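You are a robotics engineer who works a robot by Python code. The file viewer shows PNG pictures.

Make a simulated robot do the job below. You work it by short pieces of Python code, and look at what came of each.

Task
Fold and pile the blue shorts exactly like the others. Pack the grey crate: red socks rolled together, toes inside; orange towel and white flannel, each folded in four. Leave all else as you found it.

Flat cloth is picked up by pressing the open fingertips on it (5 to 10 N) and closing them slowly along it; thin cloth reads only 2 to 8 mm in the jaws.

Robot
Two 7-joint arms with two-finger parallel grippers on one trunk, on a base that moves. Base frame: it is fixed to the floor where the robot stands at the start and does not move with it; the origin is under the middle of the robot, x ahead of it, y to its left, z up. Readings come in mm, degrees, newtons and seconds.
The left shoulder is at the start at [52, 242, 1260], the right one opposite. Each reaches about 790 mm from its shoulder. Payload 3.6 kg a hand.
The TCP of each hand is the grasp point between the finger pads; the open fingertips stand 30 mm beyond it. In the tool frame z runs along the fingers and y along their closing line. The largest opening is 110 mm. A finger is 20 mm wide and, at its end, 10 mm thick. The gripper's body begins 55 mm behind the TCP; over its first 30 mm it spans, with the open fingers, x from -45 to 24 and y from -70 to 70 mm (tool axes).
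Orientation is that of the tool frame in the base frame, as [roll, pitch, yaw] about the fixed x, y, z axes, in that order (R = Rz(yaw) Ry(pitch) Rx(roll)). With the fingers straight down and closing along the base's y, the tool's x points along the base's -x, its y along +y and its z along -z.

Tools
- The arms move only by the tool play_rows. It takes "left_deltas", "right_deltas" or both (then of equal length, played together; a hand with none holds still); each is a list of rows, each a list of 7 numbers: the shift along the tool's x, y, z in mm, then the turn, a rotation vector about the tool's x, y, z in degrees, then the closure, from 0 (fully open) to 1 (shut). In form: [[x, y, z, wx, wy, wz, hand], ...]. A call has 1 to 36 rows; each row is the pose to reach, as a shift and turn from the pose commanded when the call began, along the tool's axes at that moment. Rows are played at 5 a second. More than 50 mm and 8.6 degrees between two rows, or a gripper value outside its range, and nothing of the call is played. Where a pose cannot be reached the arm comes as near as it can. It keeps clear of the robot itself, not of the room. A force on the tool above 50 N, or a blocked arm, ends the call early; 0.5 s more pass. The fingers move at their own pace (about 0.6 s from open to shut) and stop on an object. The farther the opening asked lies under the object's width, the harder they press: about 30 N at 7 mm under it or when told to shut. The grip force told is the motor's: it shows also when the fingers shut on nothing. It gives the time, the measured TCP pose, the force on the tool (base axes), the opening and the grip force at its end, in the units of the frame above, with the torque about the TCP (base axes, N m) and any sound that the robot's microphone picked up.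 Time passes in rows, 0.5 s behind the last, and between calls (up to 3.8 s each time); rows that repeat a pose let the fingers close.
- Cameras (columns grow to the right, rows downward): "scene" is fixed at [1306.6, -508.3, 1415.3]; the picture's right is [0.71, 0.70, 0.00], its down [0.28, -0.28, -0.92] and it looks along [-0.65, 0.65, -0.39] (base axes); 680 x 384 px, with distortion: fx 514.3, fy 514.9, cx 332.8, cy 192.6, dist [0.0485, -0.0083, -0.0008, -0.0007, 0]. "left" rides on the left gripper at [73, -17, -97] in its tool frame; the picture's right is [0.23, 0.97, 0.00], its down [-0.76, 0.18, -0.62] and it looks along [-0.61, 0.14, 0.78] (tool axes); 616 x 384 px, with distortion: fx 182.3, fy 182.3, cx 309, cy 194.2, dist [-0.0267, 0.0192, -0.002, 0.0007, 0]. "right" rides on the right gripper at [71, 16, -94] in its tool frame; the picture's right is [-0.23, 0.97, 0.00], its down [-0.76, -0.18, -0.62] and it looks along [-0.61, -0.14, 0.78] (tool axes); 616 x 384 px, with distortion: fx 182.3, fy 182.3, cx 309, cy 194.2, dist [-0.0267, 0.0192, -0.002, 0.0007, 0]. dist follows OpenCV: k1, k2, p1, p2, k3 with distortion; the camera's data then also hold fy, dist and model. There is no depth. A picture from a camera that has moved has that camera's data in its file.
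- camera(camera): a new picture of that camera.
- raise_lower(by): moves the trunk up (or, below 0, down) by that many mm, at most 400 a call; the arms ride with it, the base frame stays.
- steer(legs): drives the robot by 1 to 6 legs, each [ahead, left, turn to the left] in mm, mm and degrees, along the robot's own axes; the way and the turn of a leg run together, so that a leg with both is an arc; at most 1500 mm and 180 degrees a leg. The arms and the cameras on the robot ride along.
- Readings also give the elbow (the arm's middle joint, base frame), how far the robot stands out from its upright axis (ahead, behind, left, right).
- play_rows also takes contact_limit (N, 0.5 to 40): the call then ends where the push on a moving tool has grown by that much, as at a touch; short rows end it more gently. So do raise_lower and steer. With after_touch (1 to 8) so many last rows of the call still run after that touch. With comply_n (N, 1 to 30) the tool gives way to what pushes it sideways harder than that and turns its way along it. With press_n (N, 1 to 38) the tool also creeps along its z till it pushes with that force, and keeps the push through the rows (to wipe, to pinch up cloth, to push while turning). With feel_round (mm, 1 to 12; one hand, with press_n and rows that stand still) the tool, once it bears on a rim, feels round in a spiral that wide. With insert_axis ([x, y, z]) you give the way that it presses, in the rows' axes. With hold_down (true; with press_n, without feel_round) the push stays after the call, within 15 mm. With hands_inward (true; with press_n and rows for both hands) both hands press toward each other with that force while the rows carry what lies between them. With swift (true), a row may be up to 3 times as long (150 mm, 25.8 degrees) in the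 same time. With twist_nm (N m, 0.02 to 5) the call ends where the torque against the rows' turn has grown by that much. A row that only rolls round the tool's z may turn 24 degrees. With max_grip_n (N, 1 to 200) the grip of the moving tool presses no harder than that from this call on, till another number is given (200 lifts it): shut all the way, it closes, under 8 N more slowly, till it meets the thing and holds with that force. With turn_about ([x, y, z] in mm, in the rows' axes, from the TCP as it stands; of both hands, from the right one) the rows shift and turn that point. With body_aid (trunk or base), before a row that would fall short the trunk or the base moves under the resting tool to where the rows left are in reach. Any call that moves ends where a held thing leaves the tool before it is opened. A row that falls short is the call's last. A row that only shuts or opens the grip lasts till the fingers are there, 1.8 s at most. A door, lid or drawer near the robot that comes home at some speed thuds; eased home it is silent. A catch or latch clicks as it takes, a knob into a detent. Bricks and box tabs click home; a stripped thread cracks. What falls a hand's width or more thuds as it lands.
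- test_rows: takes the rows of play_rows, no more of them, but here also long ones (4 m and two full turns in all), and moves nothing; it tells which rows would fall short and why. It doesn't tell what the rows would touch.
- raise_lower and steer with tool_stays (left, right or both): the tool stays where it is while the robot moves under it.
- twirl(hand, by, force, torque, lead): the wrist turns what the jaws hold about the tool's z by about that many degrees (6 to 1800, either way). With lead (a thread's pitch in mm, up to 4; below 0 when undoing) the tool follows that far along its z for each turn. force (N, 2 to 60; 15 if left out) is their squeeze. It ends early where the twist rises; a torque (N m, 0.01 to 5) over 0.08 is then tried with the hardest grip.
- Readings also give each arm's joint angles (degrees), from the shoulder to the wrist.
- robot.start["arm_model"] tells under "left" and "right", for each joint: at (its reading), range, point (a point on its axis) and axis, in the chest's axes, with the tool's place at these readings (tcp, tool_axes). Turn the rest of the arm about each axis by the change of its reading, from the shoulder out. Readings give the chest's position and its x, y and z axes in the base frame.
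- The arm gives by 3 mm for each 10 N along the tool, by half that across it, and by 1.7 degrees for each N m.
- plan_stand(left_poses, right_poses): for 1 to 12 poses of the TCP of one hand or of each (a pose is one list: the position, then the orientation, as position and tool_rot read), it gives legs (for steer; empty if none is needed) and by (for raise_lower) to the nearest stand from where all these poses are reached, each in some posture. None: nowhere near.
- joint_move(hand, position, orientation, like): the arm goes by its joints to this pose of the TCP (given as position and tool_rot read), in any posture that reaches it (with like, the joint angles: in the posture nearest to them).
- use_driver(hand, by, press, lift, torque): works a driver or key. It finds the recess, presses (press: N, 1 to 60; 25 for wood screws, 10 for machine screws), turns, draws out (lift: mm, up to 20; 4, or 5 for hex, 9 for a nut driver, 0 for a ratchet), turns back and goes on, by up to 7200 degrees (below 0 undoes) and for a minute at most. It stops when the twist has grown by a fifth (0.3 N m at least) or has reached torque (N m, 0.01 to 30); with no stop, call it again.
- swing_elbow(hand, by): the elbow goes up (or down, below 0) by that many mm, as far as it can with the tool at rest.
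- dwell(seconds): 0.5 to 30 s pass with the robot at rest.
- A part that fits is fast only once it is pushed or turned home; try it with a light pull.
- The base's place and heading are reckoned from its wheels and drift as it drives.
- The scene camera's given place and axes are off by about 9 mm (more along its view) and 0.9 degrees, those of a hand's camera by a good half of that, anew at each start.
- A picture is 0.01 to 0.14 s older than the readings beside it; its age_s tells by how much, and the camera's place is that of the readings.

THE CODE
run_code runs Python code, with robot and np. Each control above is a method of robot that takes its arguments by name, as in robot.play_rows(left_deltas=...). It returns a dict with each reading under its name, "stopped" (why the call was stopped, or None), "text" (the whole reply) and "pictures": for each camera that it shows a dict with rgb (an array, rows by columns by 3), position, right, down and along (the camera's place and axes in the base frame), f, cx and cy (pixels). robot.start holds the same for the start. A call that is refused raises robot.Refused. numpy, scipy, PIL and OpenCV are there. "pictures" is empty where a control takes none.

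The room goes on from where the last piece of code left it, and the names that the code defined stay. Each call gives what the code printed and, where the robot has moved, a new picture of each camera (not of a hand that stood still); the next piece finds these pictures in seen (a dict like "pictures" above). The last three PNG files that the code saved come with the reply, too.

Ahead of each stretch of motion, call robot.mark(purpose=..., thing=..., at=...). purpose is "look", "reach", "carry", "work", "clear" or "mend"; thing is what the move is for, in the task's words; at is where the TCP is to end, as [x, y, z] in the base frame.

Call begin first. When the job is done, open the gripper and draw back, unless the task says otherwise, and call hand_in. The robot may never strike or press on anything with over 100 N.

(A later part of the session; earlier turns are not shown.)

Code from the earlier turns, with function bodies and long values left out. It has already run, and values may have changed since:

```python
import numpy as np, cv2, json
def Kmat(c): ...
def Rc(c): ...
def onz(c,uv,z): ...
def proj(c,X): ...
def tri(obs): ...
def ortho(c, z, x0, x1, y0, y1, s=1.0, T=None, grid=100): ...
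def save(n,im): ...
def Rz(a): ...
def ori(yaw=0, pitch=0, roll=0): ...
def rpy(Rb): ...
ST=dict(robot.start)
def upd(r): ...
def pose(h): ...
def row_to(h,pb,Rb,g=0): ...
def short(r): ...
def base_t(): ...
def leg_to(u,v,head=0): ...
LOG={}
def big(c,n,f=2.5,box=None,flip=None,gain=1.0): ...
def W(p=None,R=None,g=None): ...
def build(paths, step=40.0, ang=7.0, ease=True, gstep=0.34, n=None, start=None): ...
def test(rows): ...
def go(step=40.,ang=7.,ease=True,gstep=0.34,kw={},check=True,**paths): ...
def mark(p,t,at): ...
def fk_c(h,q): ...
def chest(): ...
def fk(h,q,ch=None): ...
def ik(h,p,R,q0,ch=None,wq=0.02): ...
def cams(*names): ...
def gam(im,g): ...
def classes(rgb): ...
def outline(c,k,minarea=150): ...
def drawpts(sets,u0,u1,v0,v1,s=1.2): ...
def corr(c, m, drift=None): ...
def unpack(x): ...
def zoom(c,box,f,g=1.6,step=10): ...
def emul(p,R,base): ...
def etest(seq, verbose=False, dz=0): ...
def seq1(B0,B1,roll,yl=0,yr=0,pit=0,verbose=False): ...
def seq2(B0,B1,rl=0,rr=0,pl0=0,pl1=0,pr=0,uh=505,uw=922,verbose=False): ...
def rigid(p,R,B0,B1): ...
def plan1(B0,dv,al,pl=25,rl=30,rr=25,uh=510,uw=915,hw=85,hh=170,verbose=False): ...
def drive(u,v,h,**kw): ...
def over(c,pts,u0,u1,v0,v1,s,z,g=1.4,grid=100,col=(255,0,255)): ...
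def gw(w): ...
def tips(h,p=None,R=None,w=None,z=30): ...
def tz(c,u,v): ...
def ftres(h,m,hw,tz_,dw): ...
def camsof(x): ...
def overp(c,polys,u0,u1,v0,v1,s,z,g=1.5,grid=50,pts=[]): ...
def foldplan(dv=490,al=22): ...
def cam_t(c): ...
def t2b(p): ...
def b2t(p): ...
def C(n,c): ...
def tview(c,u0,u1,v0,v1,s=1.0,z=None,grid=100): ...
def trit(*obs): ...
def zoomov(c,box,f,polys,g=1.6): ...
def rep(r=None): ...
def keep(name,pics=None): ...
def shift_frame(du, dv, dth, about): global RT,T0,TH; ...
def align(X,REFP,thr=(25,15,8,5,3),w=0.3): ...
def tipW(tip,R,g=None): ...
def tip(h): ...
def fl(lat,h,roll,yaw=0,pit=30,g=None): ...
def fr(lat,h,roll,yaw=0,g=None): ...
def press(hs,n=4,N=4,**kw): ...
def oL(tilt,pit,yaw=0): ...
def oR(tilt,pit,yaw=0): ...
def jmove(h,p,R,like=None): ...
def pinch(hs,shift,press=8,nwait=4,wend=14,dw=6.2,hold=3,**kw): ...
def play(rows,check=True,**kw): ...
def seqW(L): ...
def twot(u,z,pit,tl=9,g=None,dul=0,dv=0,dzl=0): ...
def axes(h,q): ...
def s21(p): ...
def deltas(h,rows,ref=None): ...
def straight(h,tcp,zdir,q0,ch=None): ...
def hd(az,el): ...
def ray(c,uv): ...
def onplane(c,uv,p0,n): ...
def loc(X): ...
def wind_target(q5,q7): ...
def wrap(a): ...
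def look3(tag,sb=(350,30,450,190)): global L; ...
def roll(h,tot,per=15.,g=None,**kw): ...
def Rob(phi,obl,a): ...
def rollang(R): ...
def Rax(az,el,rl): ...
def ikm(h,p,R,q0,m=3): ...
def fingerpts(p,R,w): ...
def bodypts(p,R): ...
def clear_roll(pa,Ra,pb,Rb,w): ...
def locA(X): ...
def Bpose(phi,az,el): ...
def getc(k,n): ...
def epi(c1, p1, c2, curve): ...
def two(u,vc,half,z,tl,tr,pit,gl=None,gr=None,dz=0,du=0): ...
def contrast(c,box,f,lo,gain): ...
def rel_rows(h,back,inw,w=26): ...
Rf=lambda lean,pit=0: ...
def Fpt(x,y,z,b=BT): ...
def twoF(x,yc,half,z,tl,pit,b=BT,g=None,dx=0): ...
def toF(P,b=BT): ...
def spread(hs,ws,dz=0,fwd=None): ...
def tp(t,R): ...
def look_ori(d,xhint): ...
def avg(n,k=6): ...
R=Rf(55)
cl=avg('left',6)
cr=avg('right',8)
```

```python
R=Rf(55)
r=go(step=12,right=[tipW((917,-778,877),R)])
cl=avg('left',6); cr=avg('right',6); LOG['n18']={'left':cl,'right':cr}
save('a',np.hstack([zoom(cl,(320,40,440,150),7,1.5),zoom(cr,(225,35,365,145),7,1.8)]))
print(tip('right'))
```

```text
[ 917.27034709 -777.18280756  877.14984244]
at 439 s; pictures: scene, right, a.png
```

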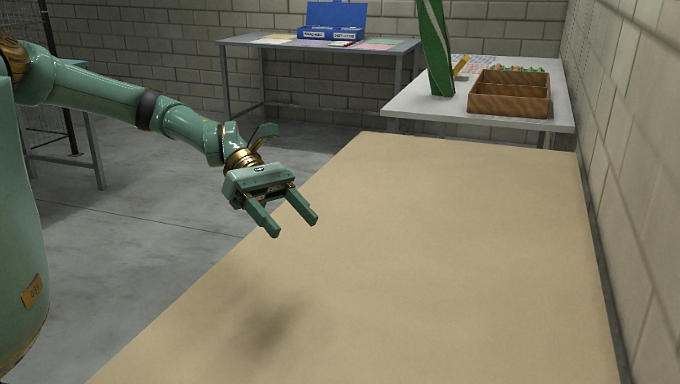

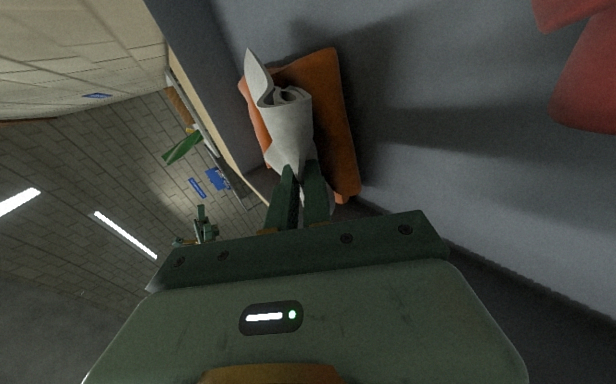

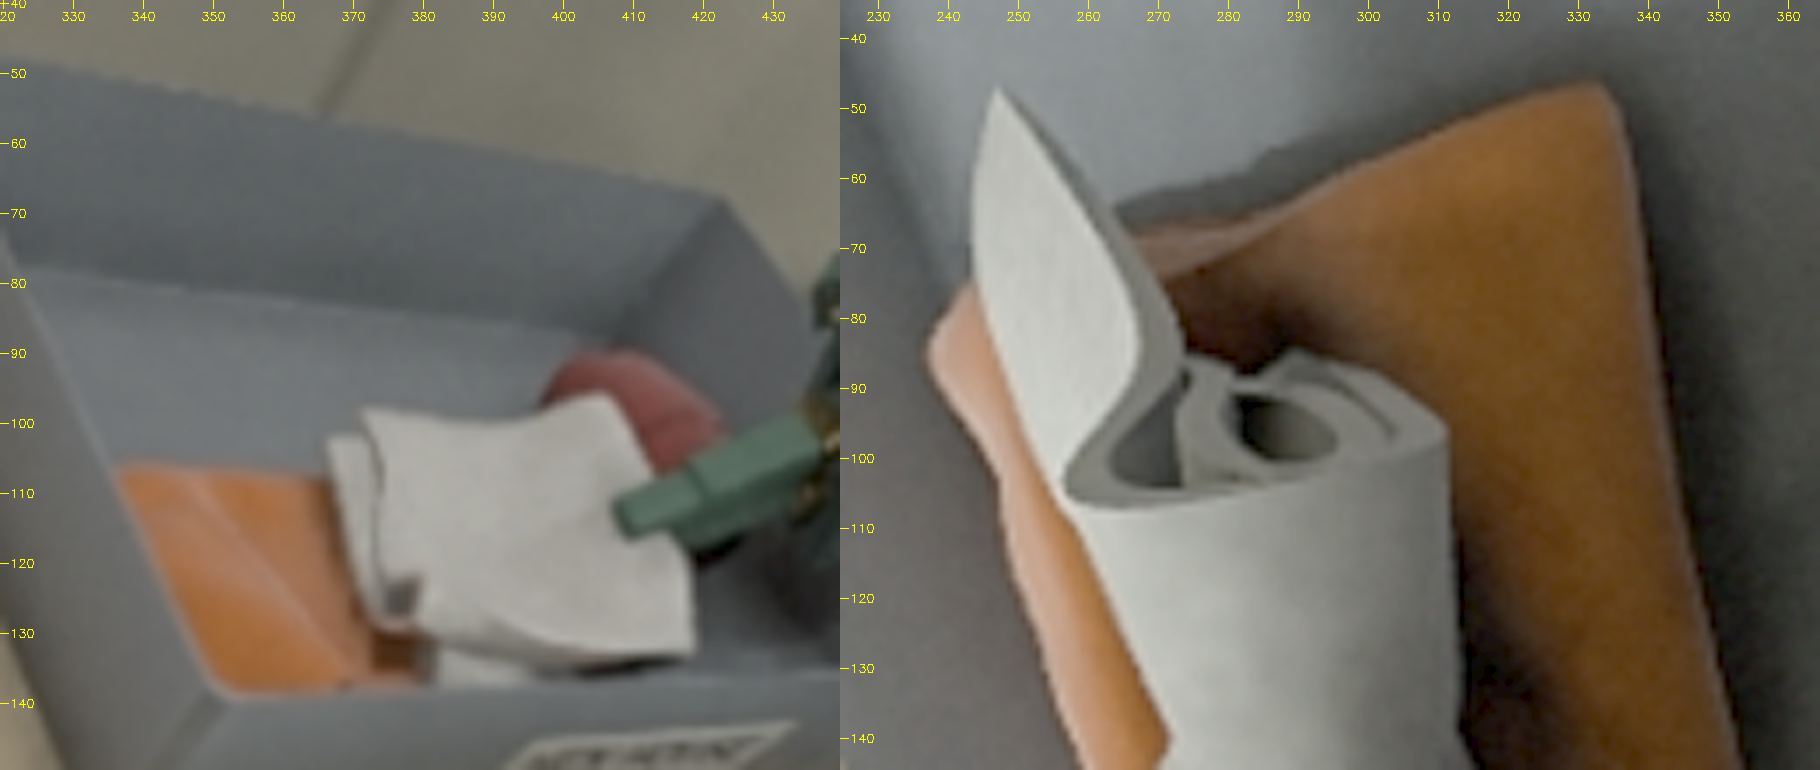

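```python
print('top far',trit((cl,(371,98)),(cr,(247,47))))
print('apex far',trit((cl,(406,96)),(cr,(258,105))))
print('bottom corner',[onz(cr,(290,85),z).round(0) for z in (826,832,840)])
print('2nd far',[onplane(cl,np.array([(366,102)],float),np.array([u,0,0.]),np.array([1.,0,0]))[0].round(0) for u in (975,985,995)])
print('upper near',[onplane(cl,np.array([(375,129)],float),np.array([u,0,0.]),np.array([1.,0,0]))[0].round(0) for u in (860,875,890)])
print('lower near',[onz(cl,(382,135),z).round(0) for z in (828,836)])
print('towel fold',[onz(cr,px,828).round(0) for px in [(334,48),(360,190)]])
for k in ['fl8','fl9','fl10','fl11']:
    print(k,list(LOG[k]))
save('a',np.vstack([np.hstack([cv2.resize(getc(k,n)['rgb'],(924,576)) for n in ('left','right')]) for k in ('fl7','fl8','fl9') if 'left' in LOG[k] and 'right' in LOG[k]] or [cl['rgb']]))
```

```text
top far (array([1010. , -712.6,  863.1]), [[-0.0, -0.1], [0.4, 0.3]])
apex far (array([ 981.4, -807.7,  903.2]), [[0.0, 0.1], [-0.4, -0.3]])
bottom corner [array([ 972., -700.,  826.]), array([ 974., -711.,  832.]), array([ 975., -726.,  840.])]
2nd far [array([ 975., -667.,  873.]), array([ 985., -678.,  866.]), array([ 995., -689.,  858.])]
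upper near [array([ 860., -630.,  886.]), array([ 875., -650.,  870.]), array([ 890., -671.,  855.])]
lower near [array([ 894., -724.,  828.]), array([ 886., -713.,  836.])]
towel fold [array([ 993., -779.,  828.]), array([ 874., -793.,  828.])]
fl8 ['left', 'right', 'scene']
fl9 ['left', 'right', 'scene']
fl10 ['left', 'right', 'scene']
fl11 ['left', 'right', 'scene']
at 439 s; pictures: a.png
```

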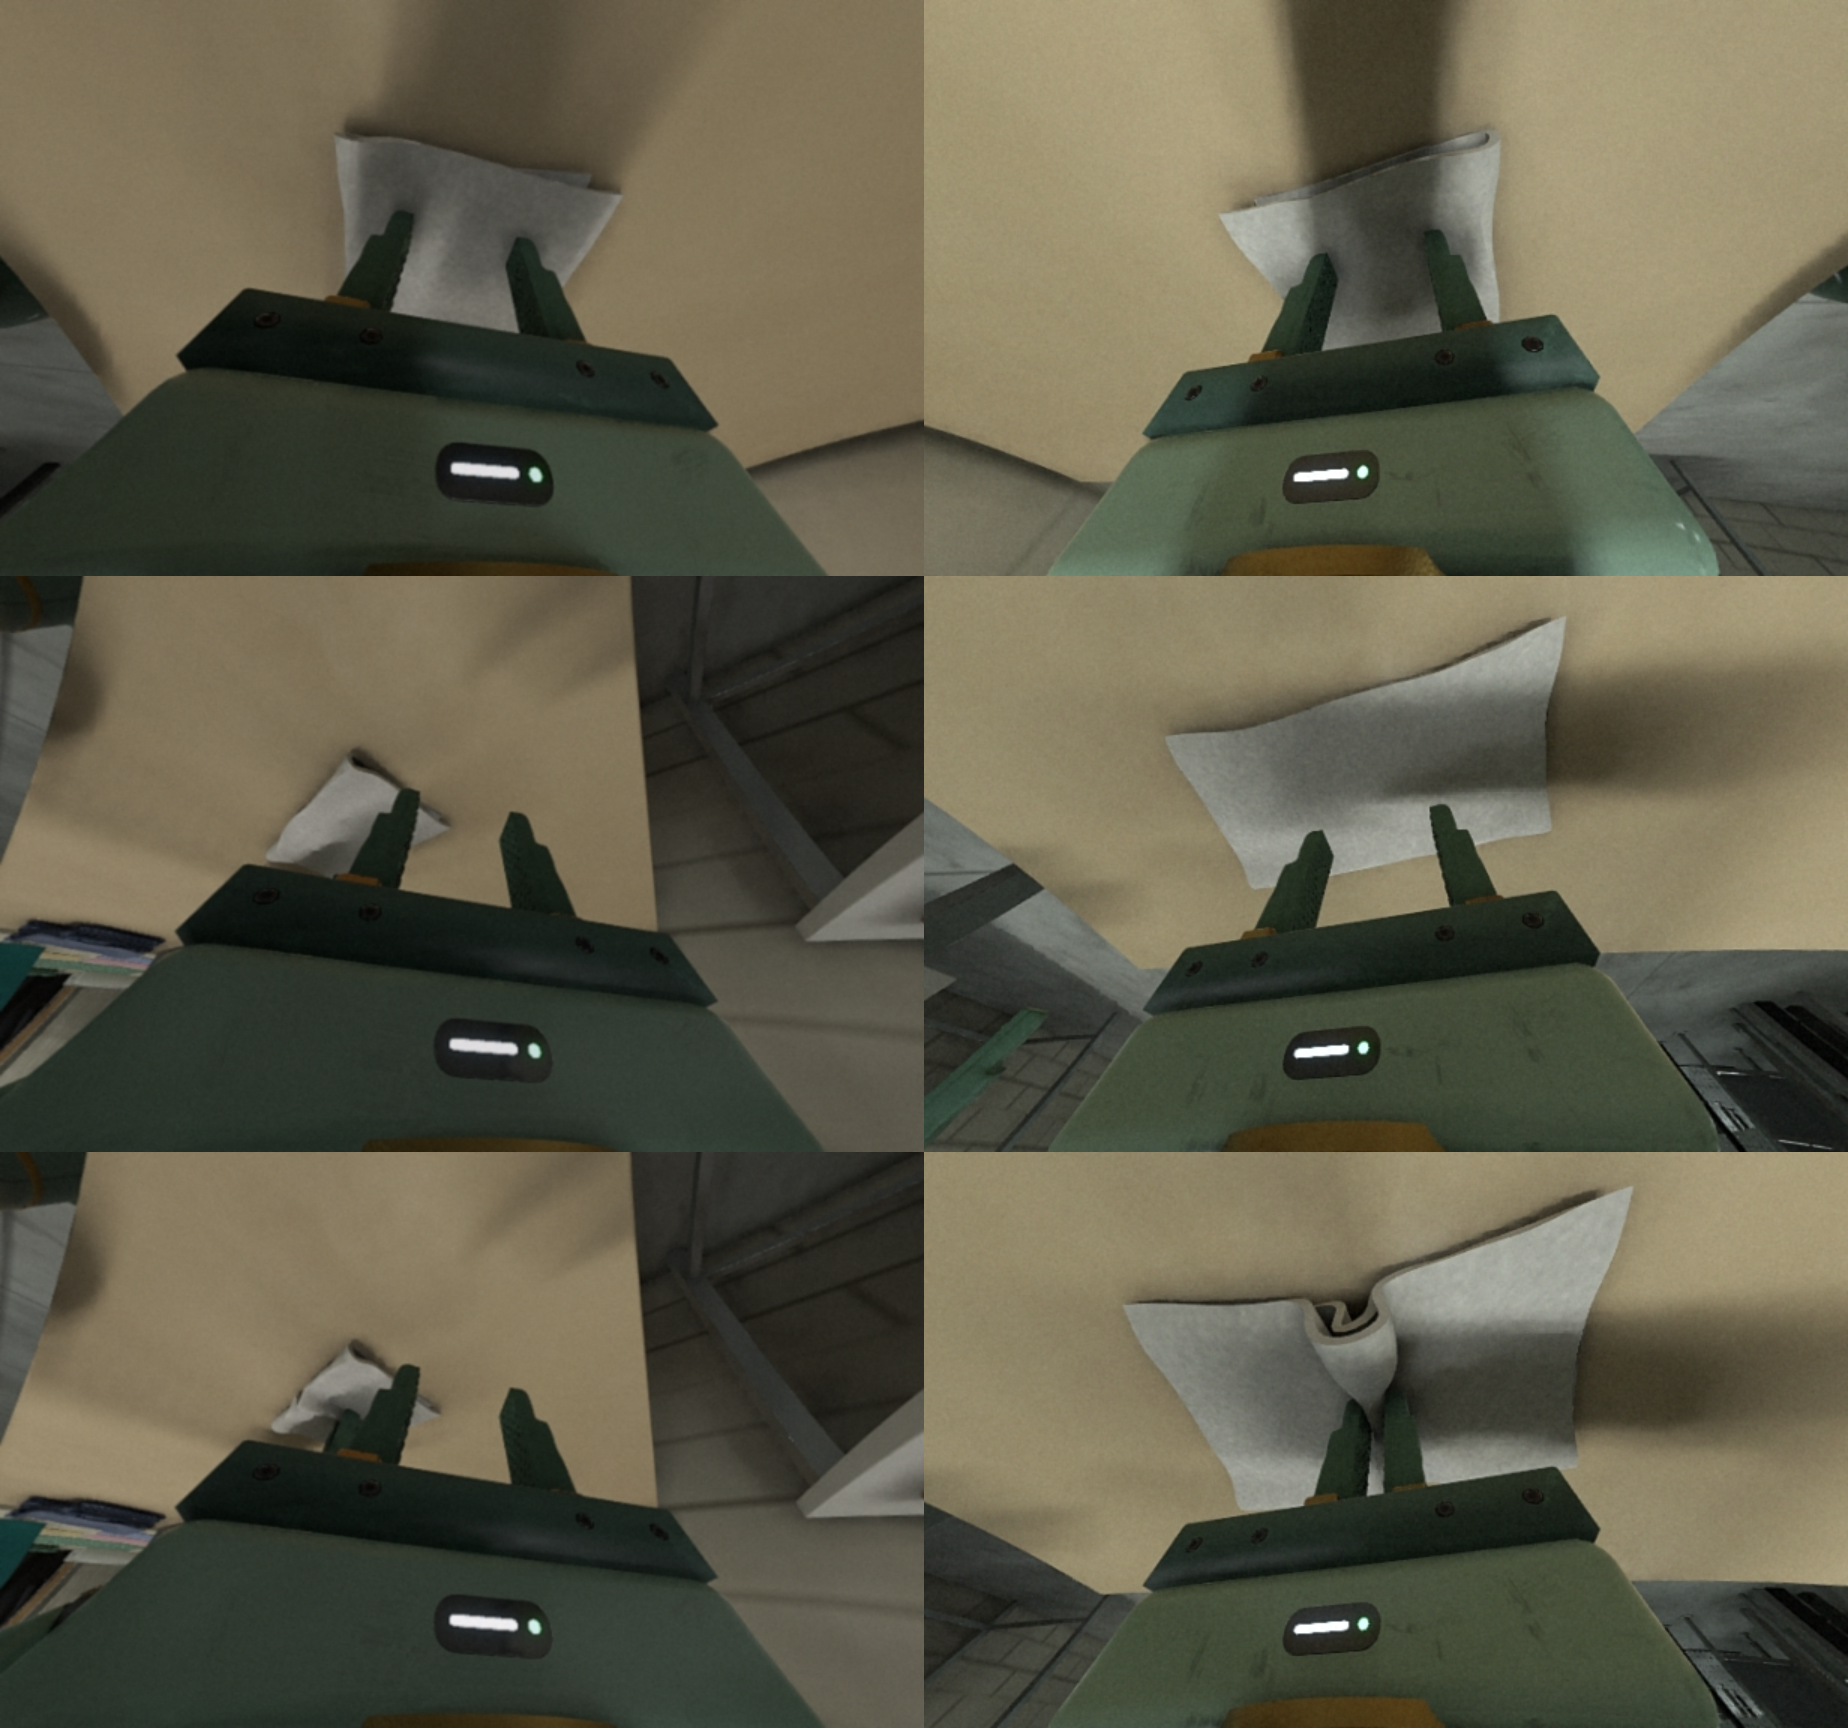

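```python
R=Rf(55)
mark('carry','white flannel',tp((917,-763,853),R))
r=go(step=12,right=[tipW((917,-763,853),R)])
print(tip('right'),ST['right_wrist_force'])
mark('clear','white flannel',tp((917,-797,905),R))
rows={'right':rel_rows('right',[(0,-7,3),(0,-16,8),(0,-26,16),(0,-33,32)],np.zeros(3),w=30)}
r=play(rows)
print(tip('right'),ST['right_wrist_force'])
cl=avg('left',6); cr=avg('right',6); LOG['n19']={'left':cl,'right':cr}
save('a',np.hstack([zoom(cl,(320,40,440,150),7,1.5),zoom(cr,(220,20,420,212),4,1.6)[:768].repeat(1,0)[:768] if 0 else cv2.resize(zoom(cr,(220,20,420,212),4,1.6),(802,770))]))
```

```text
[ 916.1763383  -764.06804773  853.19273312] [1.7, -0.6, -1.0]
[ 915.92965447 -789.91846995  894.64984244] [1.6, 0.1, -2.1]
at 442 s; pictures: scene, right, a.png
```

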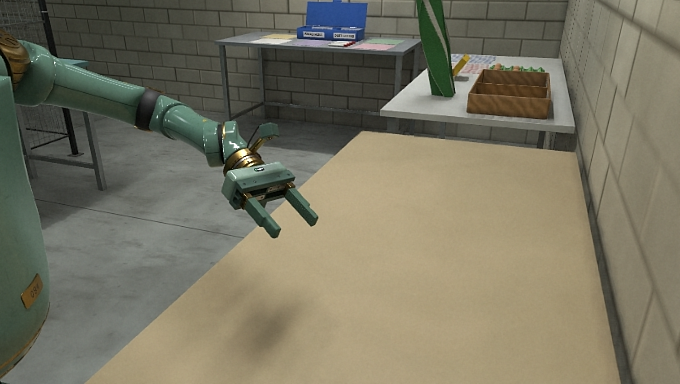

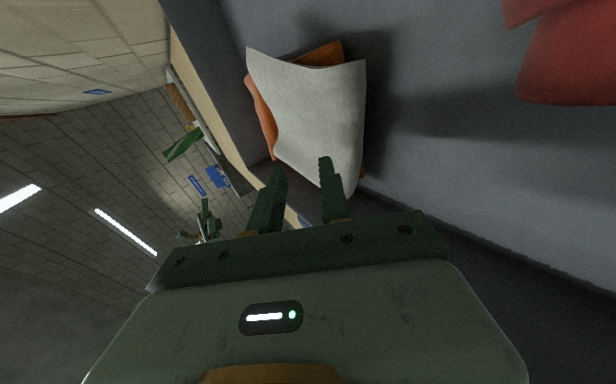

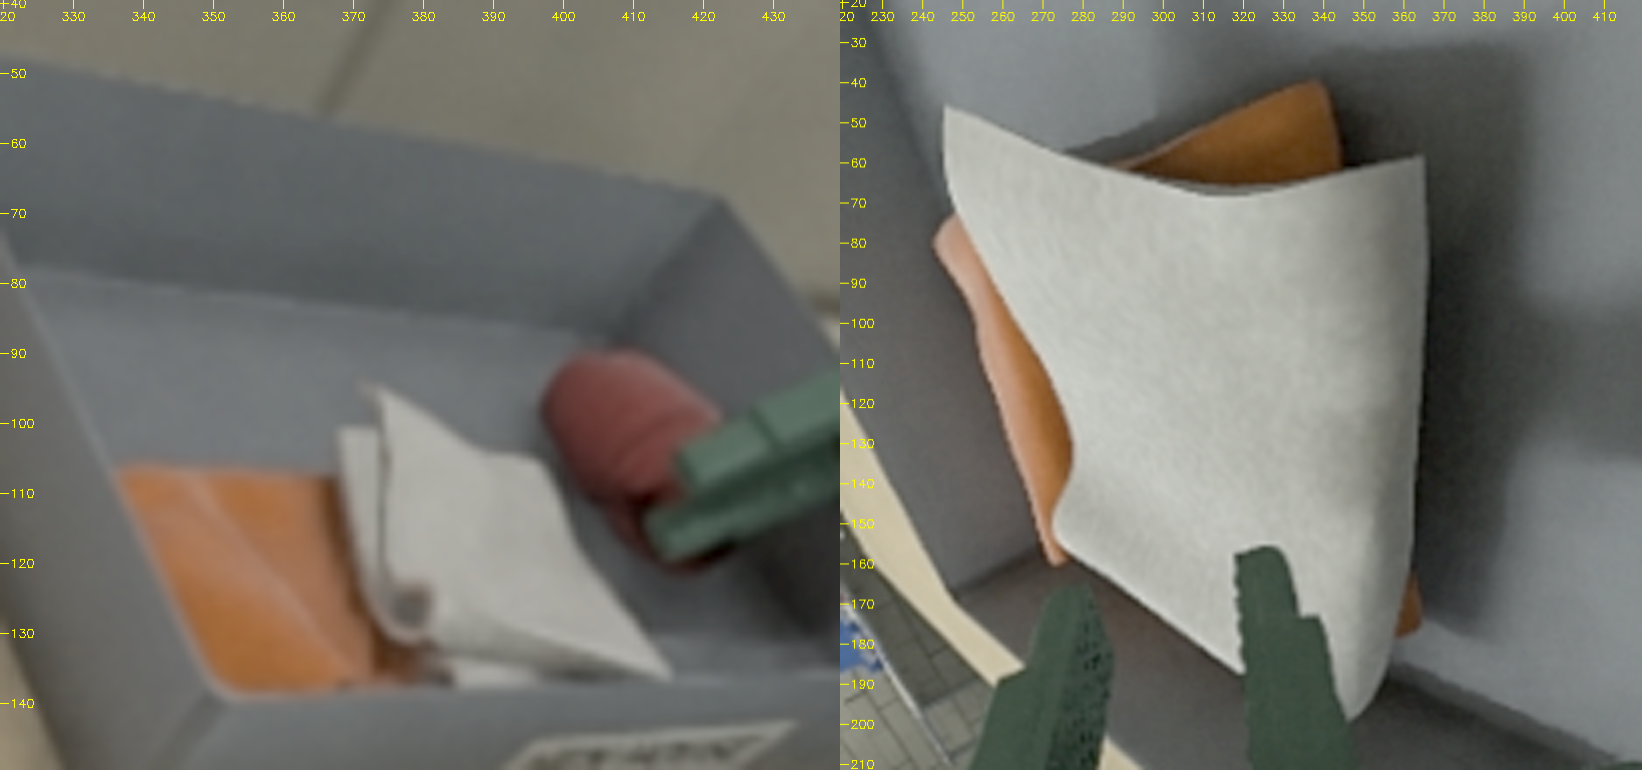

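```python
mark('mend','orange towel',tp((935,-680,965),Rf(5)))
r=go(step=30,ang=8,right=[tipW((925,-750,945),Rf(35),gw(30)),tipW((938,-680,965),Rf(5),gw(30))])
cl=avg('left',6); cr=avg('right',6); LOG['n20']={'left':cl,'right':cr}
save('a',zoom(cr,(130,0,480,220),4,1.4))
save('b',over(cr,[],800,1050,-850,-490,4,840,g=1.4,grid=20))
print(tip('right'),cr['position'])
```

```text
[ 939.66181133 -679.79967793  965.51881355] [1017.67758278 -717.34294589 1096.33865302]
at 444 s; pictures: scene, right, a.png, b.png
```

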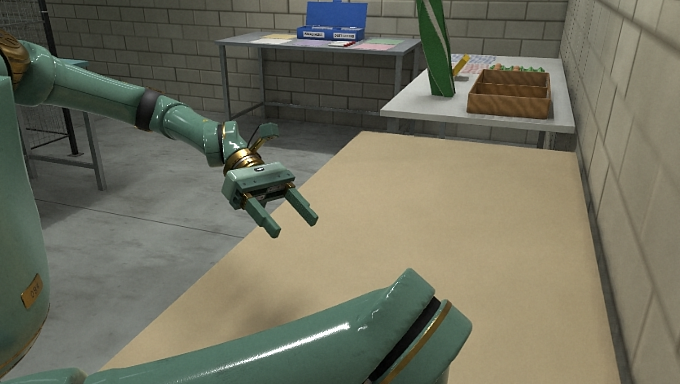

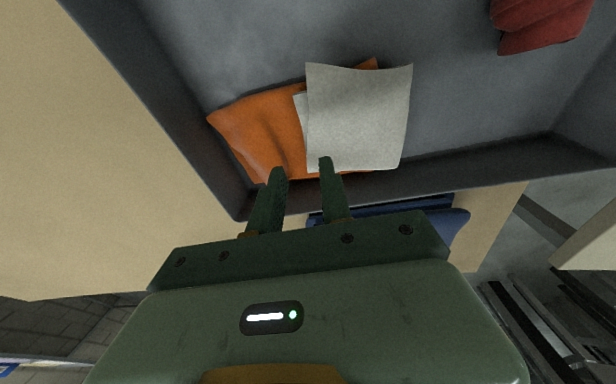

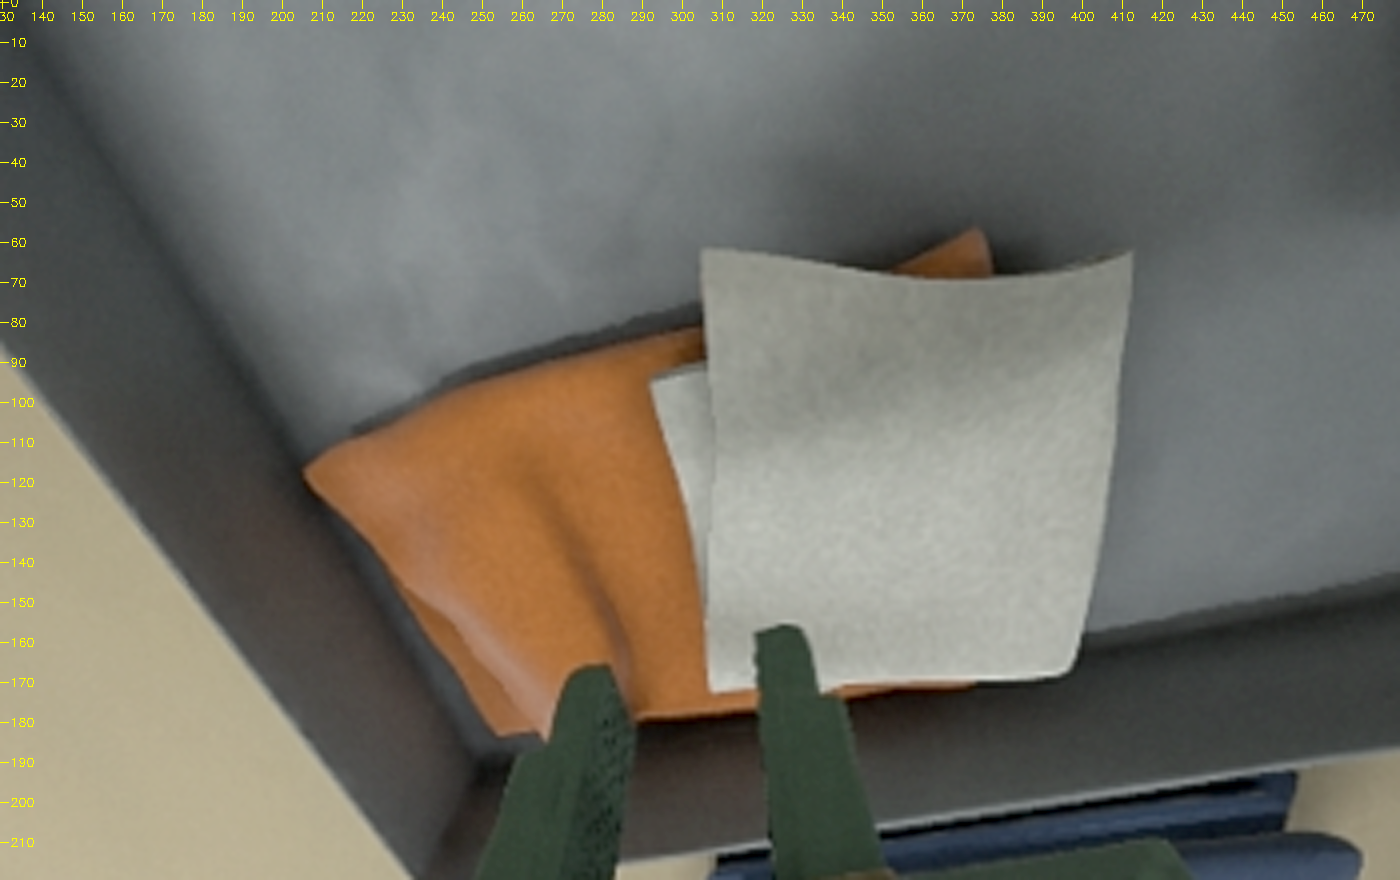

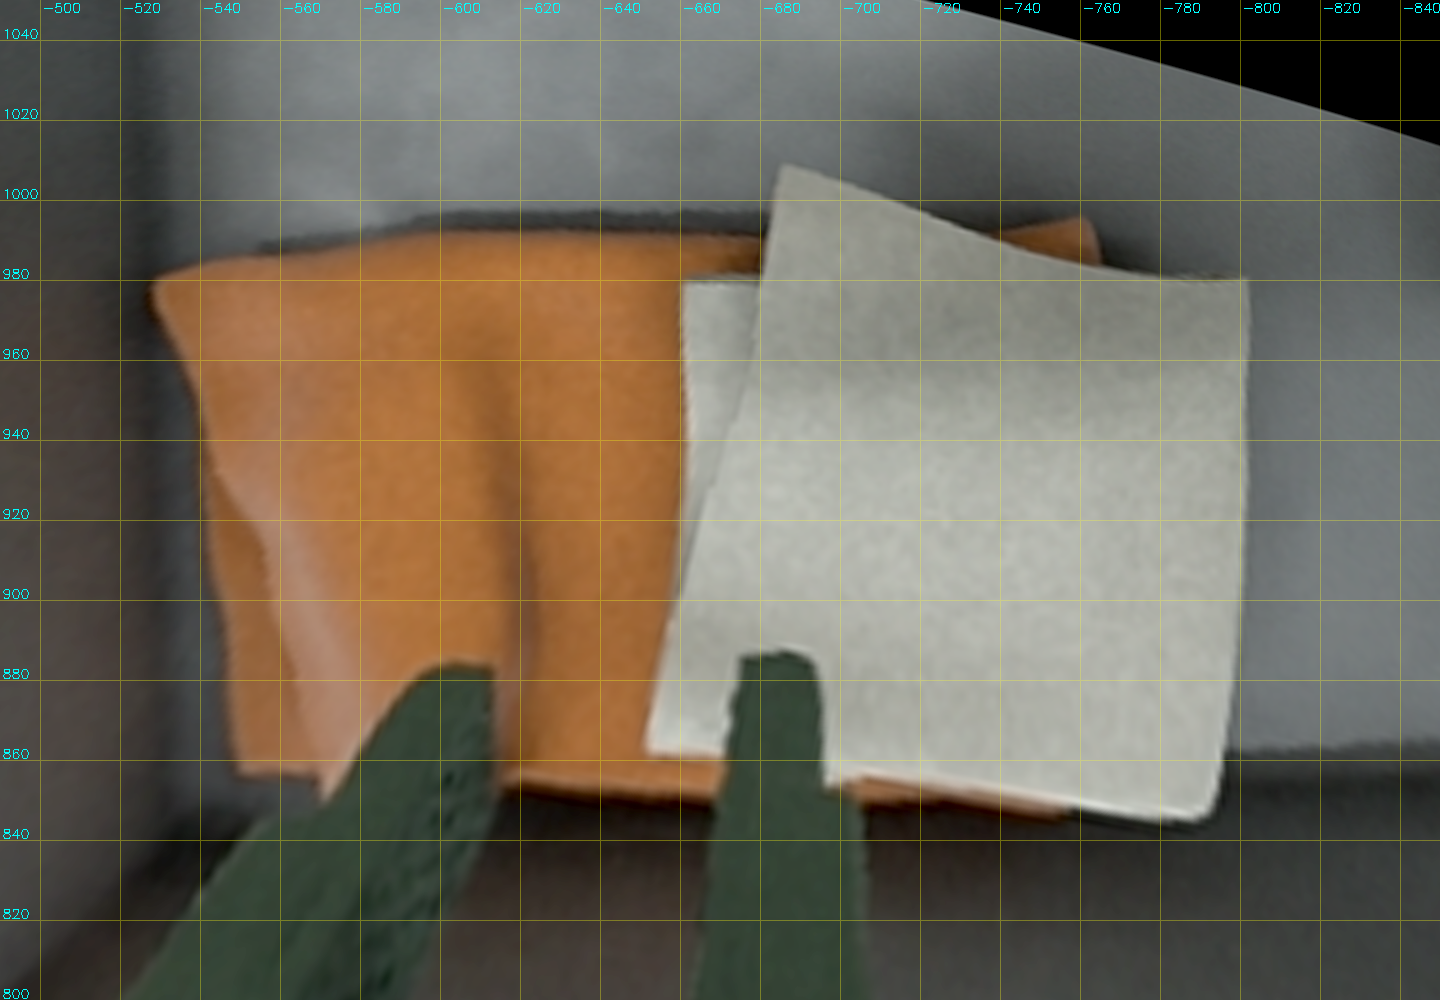

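```python
print('top far',trit((cl,(371,94)),(cr,(305,62))))
print('upper near',trit((cl,(377,130)),(cr,(307,172))))
R=Rf(0)
mark('mend','orange towel',tp((878,-562,828),R))
rows=build({'right':[tipW((890,-640,885),R,gw(4)),tipW((879,-636,845),R,gw(4)),tipW((878,-634,828),R,gw(4))]},step=28)
r2=build({'right':[tipW((878,-600,827),R),tipW((877,-566,827),R)]},step=12,start={'right':rows['right'][-1]})
rows['right']+=r2['right']
r=play(rows)
cl=avg('left',4); cr=avg('right',4); LOG['n21']={'left':cl,'right':cr}
save('a',np.hstack([zoom(cl,(320,60,440,150),8,1.5)[:720],zoom(cr,(200,20,500,200),4,1.4)]))
print(tip('right'),ST['right_wrist_force'])
```

```text
top far (array([1007.1, -693.5,  879.8]), [[-1.1, -0.9], [3.7, 3.1]])
upper near (array([ 877. , -659.6,  865.9]), [[-0.8, -0.3], [1.3, 1.0]])
[ 876.55031045 -565.87373465  826.70022846] [0.5, -1.8, 1.2]
at 447 s; pictures: scene, right
```

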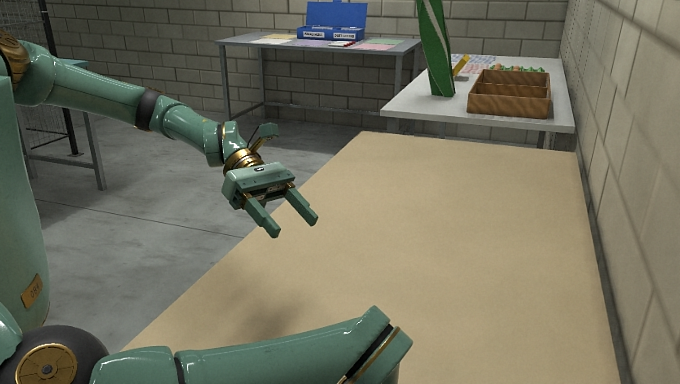

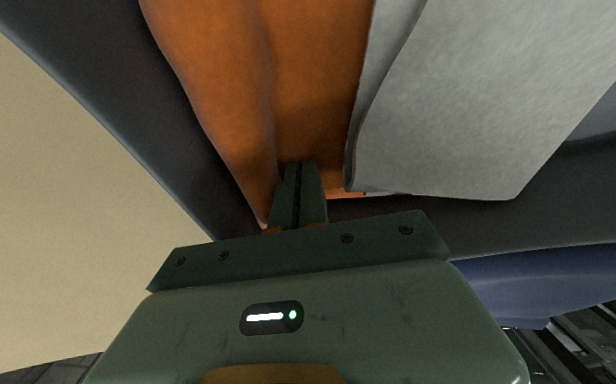

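```python
save('a',zoom(cl,(320,60,440,150),10,1.5))
save('b',zoom(cr,(130,0,450,240),4,1.5))
save('c',over(cr,[],800,1000,-760,-480,5,835,g=1.5,grid=20))
print(cr['position'])
```

```text
[ 954.89686855 -590.47657771  960.82088178]
at 447 s; pictures: a.png, b.png, c.png
```

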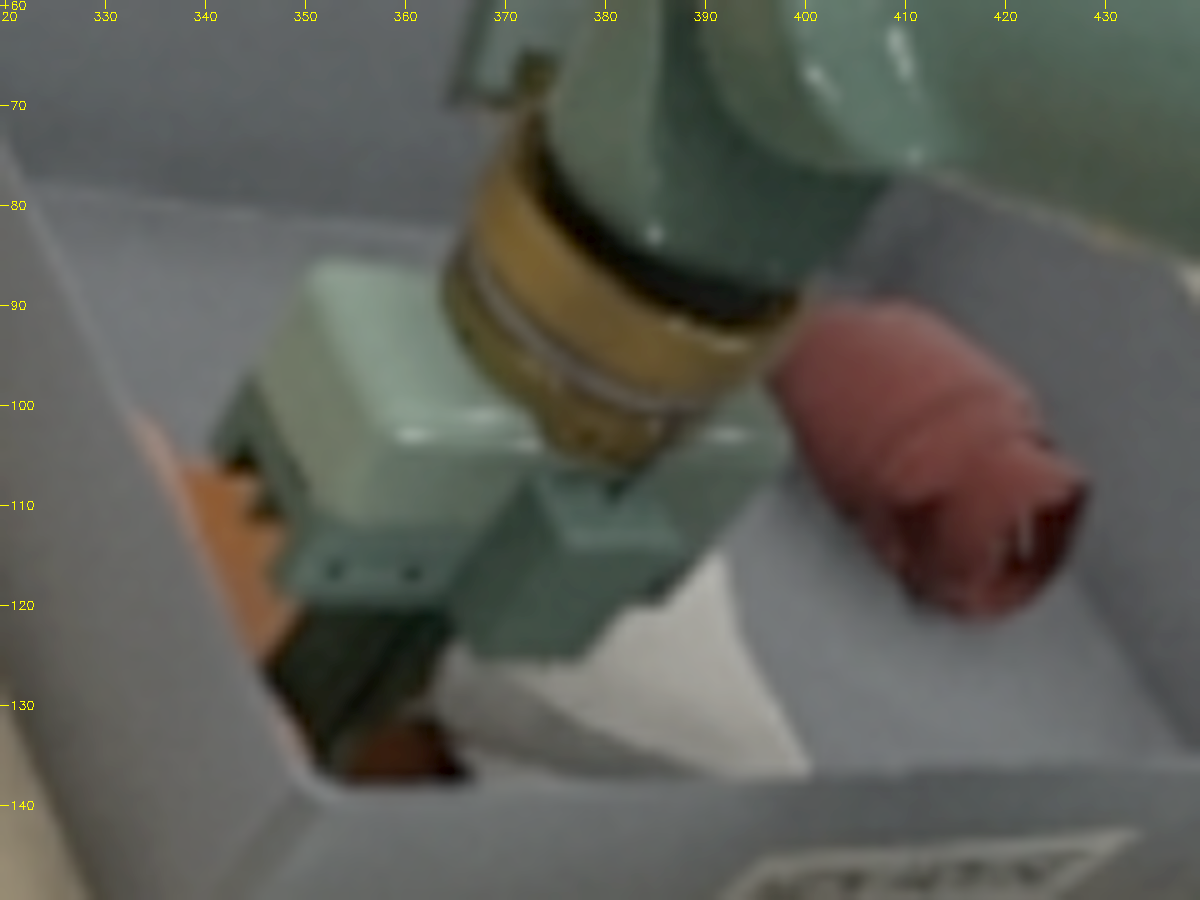

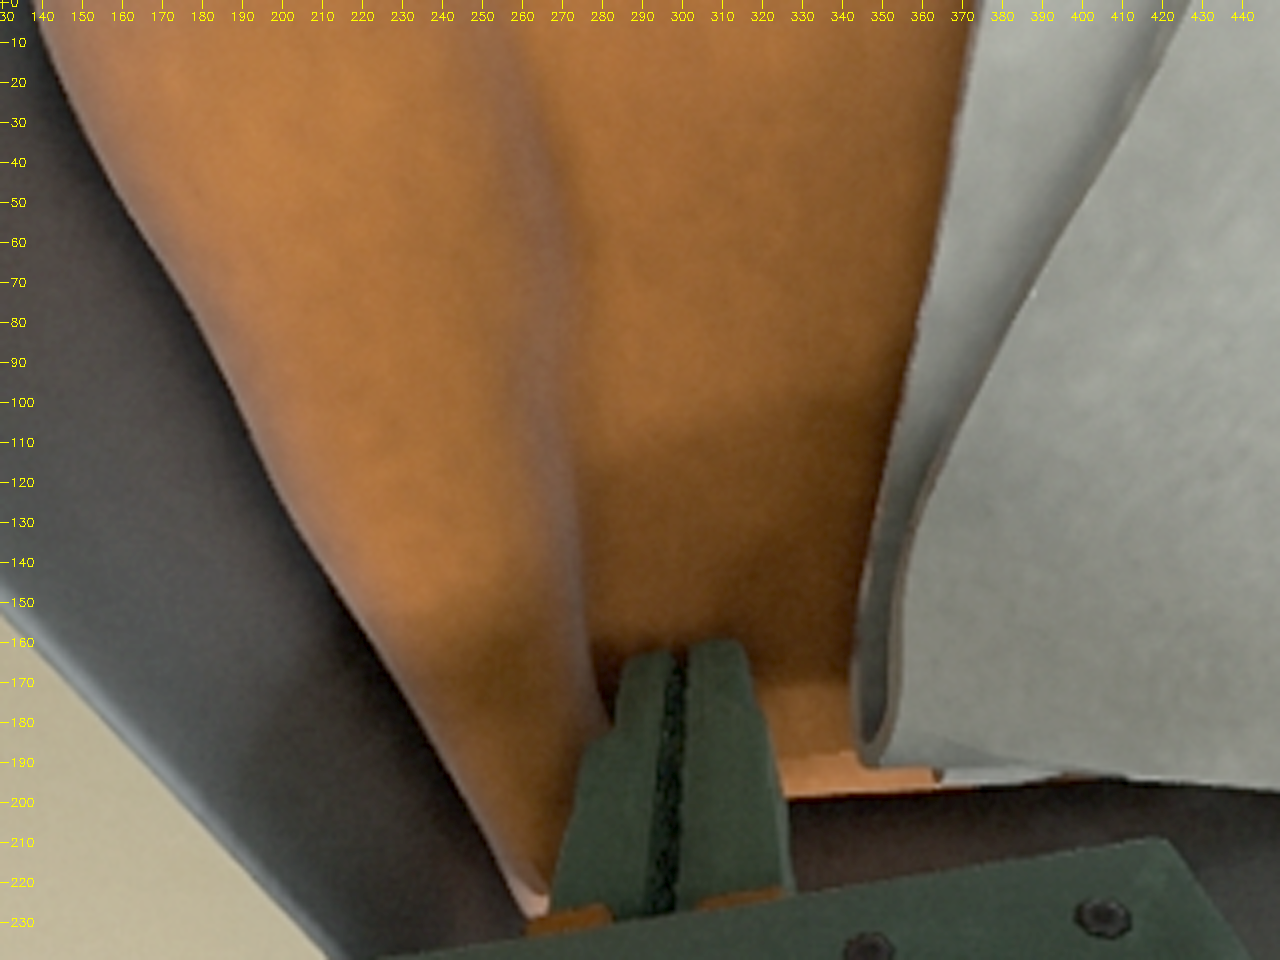

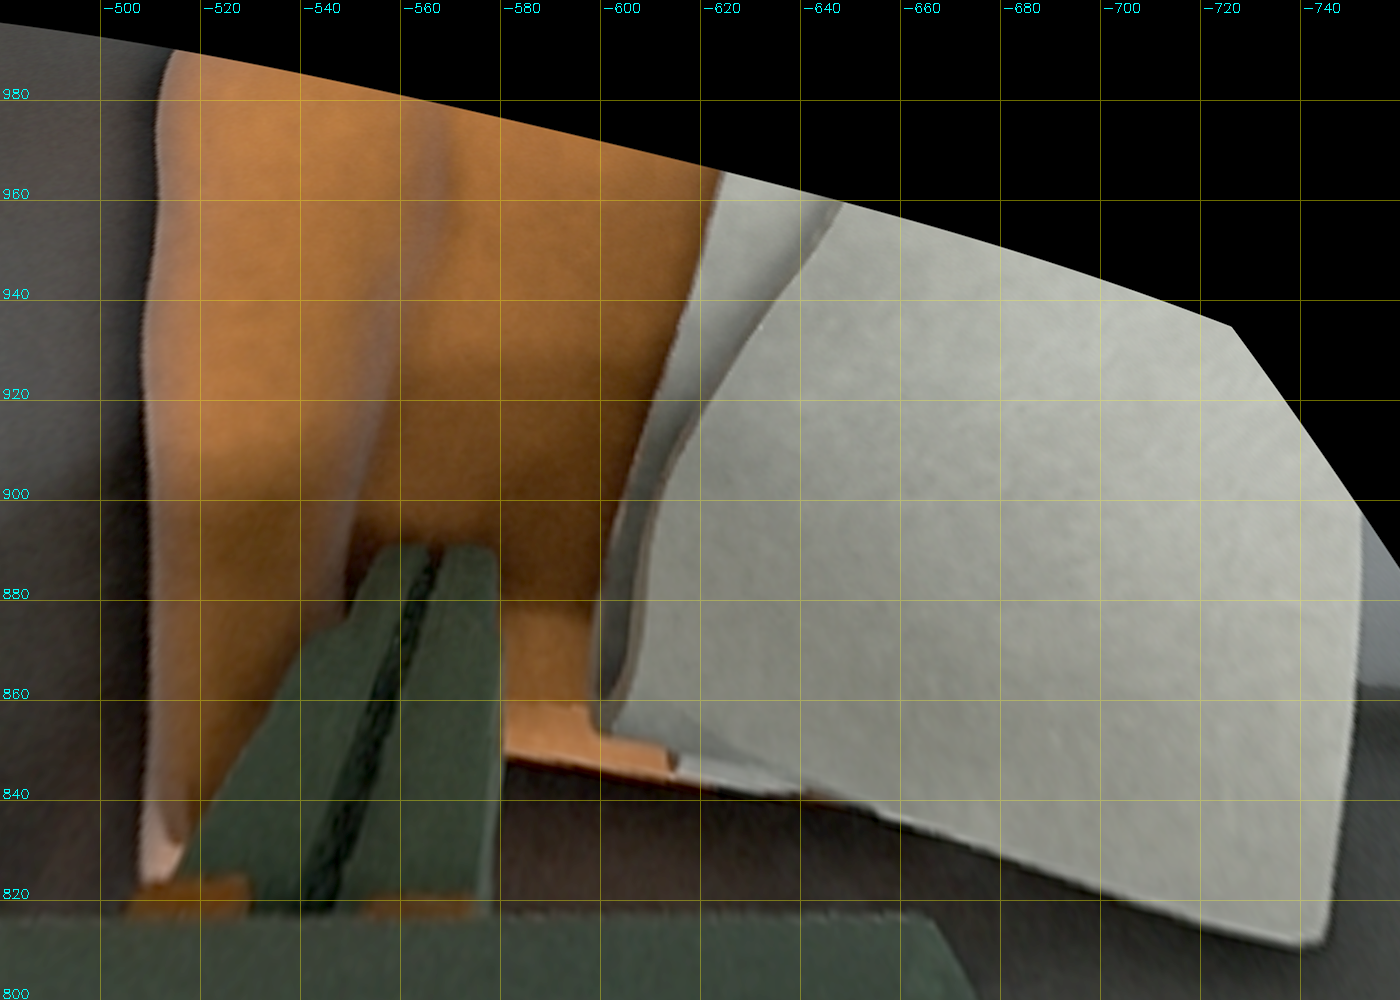

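```python
R=Rf(0)
mark('mend','orange towel',tp((878,-634,827),R))
r=go(step=10,right=[tipW((878,-604,827),R)])
cl=avg('left',4); cr=avg('right',4); LOG['n22']={'left':cl,'right':cr}
save('a',zoom(cl,(320,60,440,150),10,1.5))
save('c',over(cr,[],800,1000,-800,-480,4,835,g=1.5,grid=20))
print(tip('right'),ST['right_wrist_force'])
```

```text
[ 877.5521839  -603.94081348  827.20132507] [-0.6, 0.4, 1.0]
at 449 s; pictures: scene, right, a.png, c.png
```

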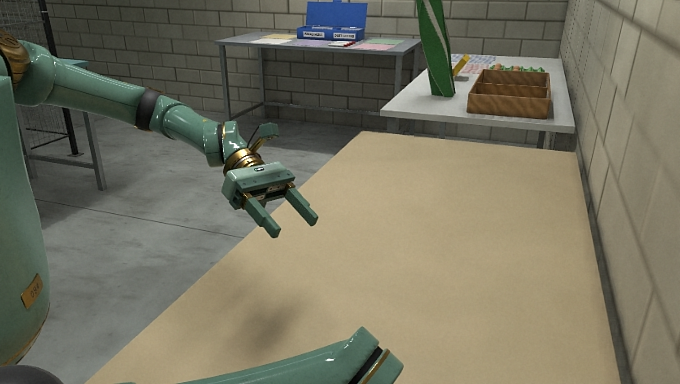

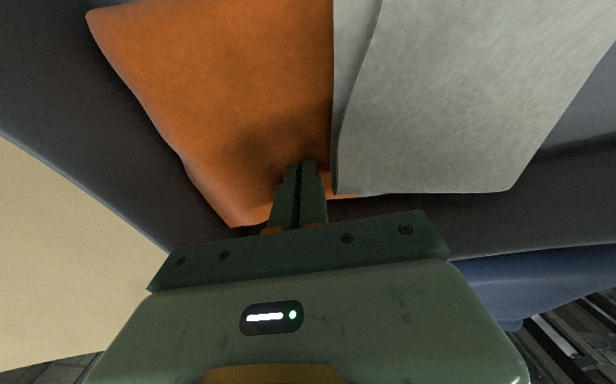

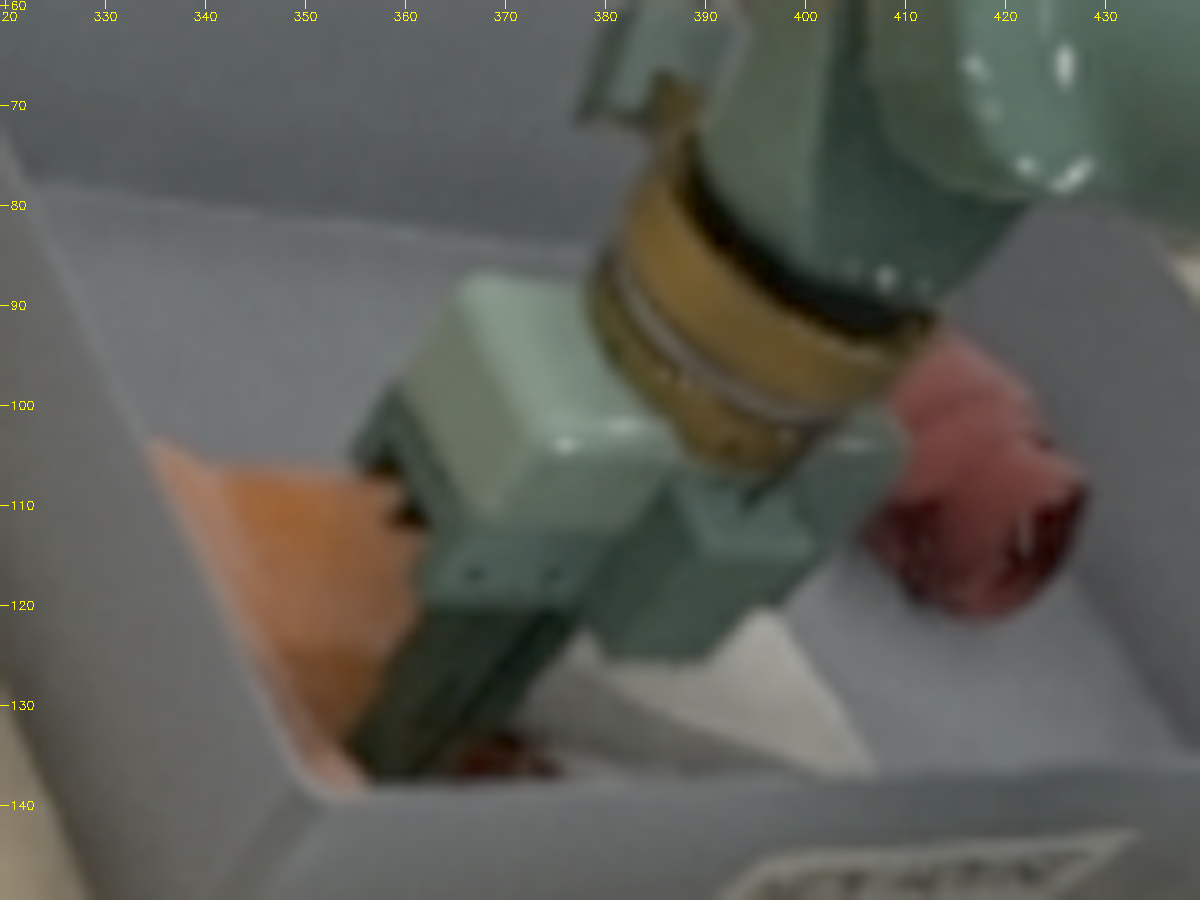

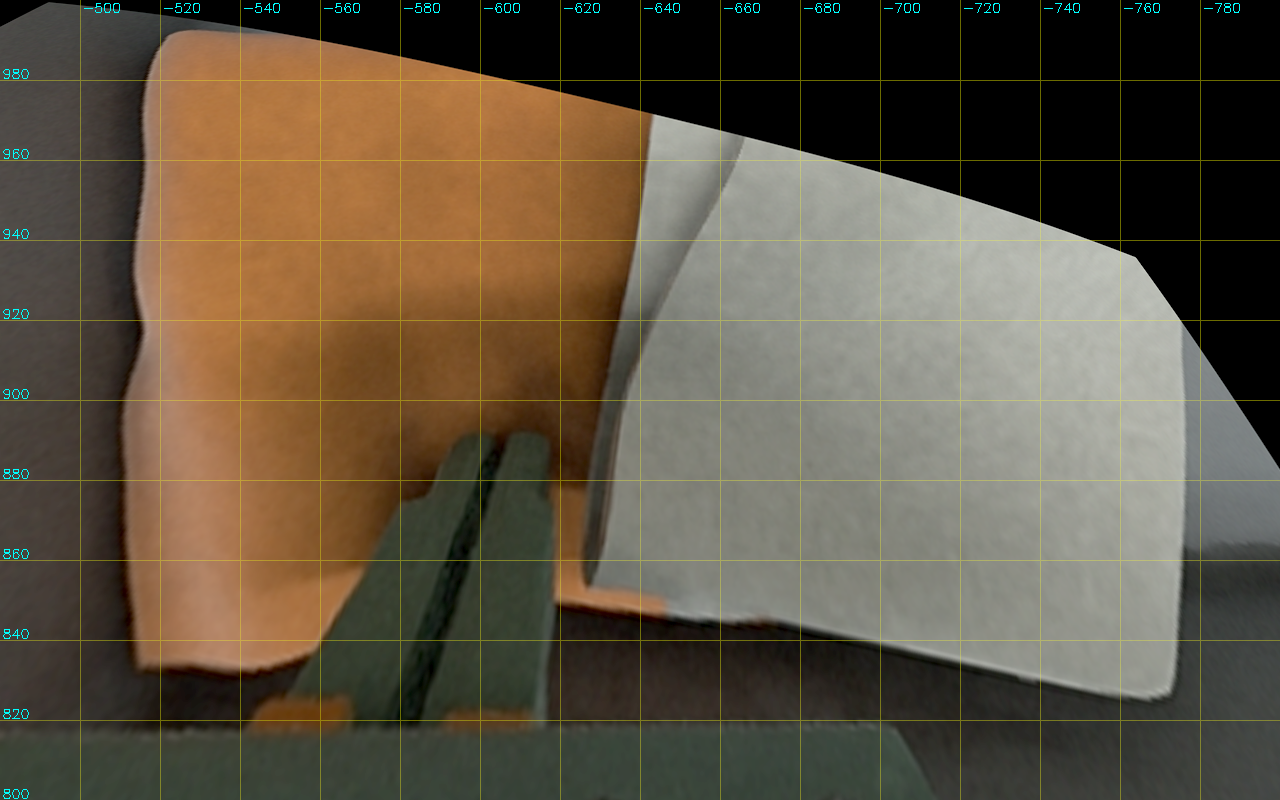

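```python
R=Rf(0)
mark('mend','orange towel',tp((880,-645,827),R))
r=go(step=10,right=[tipW((880,-645,827),R)])
cl=avg('left',4); cr=avg('right',4); LOG['n23']={'left':cl,'right':cr}
save('a',zoom(cr,(20,0,420,260),3,1.6))
save('c',over(cr,[],800,1020,-830,-480,4,835,g=1.5,grid=20))
print(tip('right'),ST['right_wrist_force'])
```

```text
[ 880.16607131 -644.63056794  826.80041123] [-1.0, 0.6, 0.8]
at 451 s; pictures: scene, right, a.png, c.png
```

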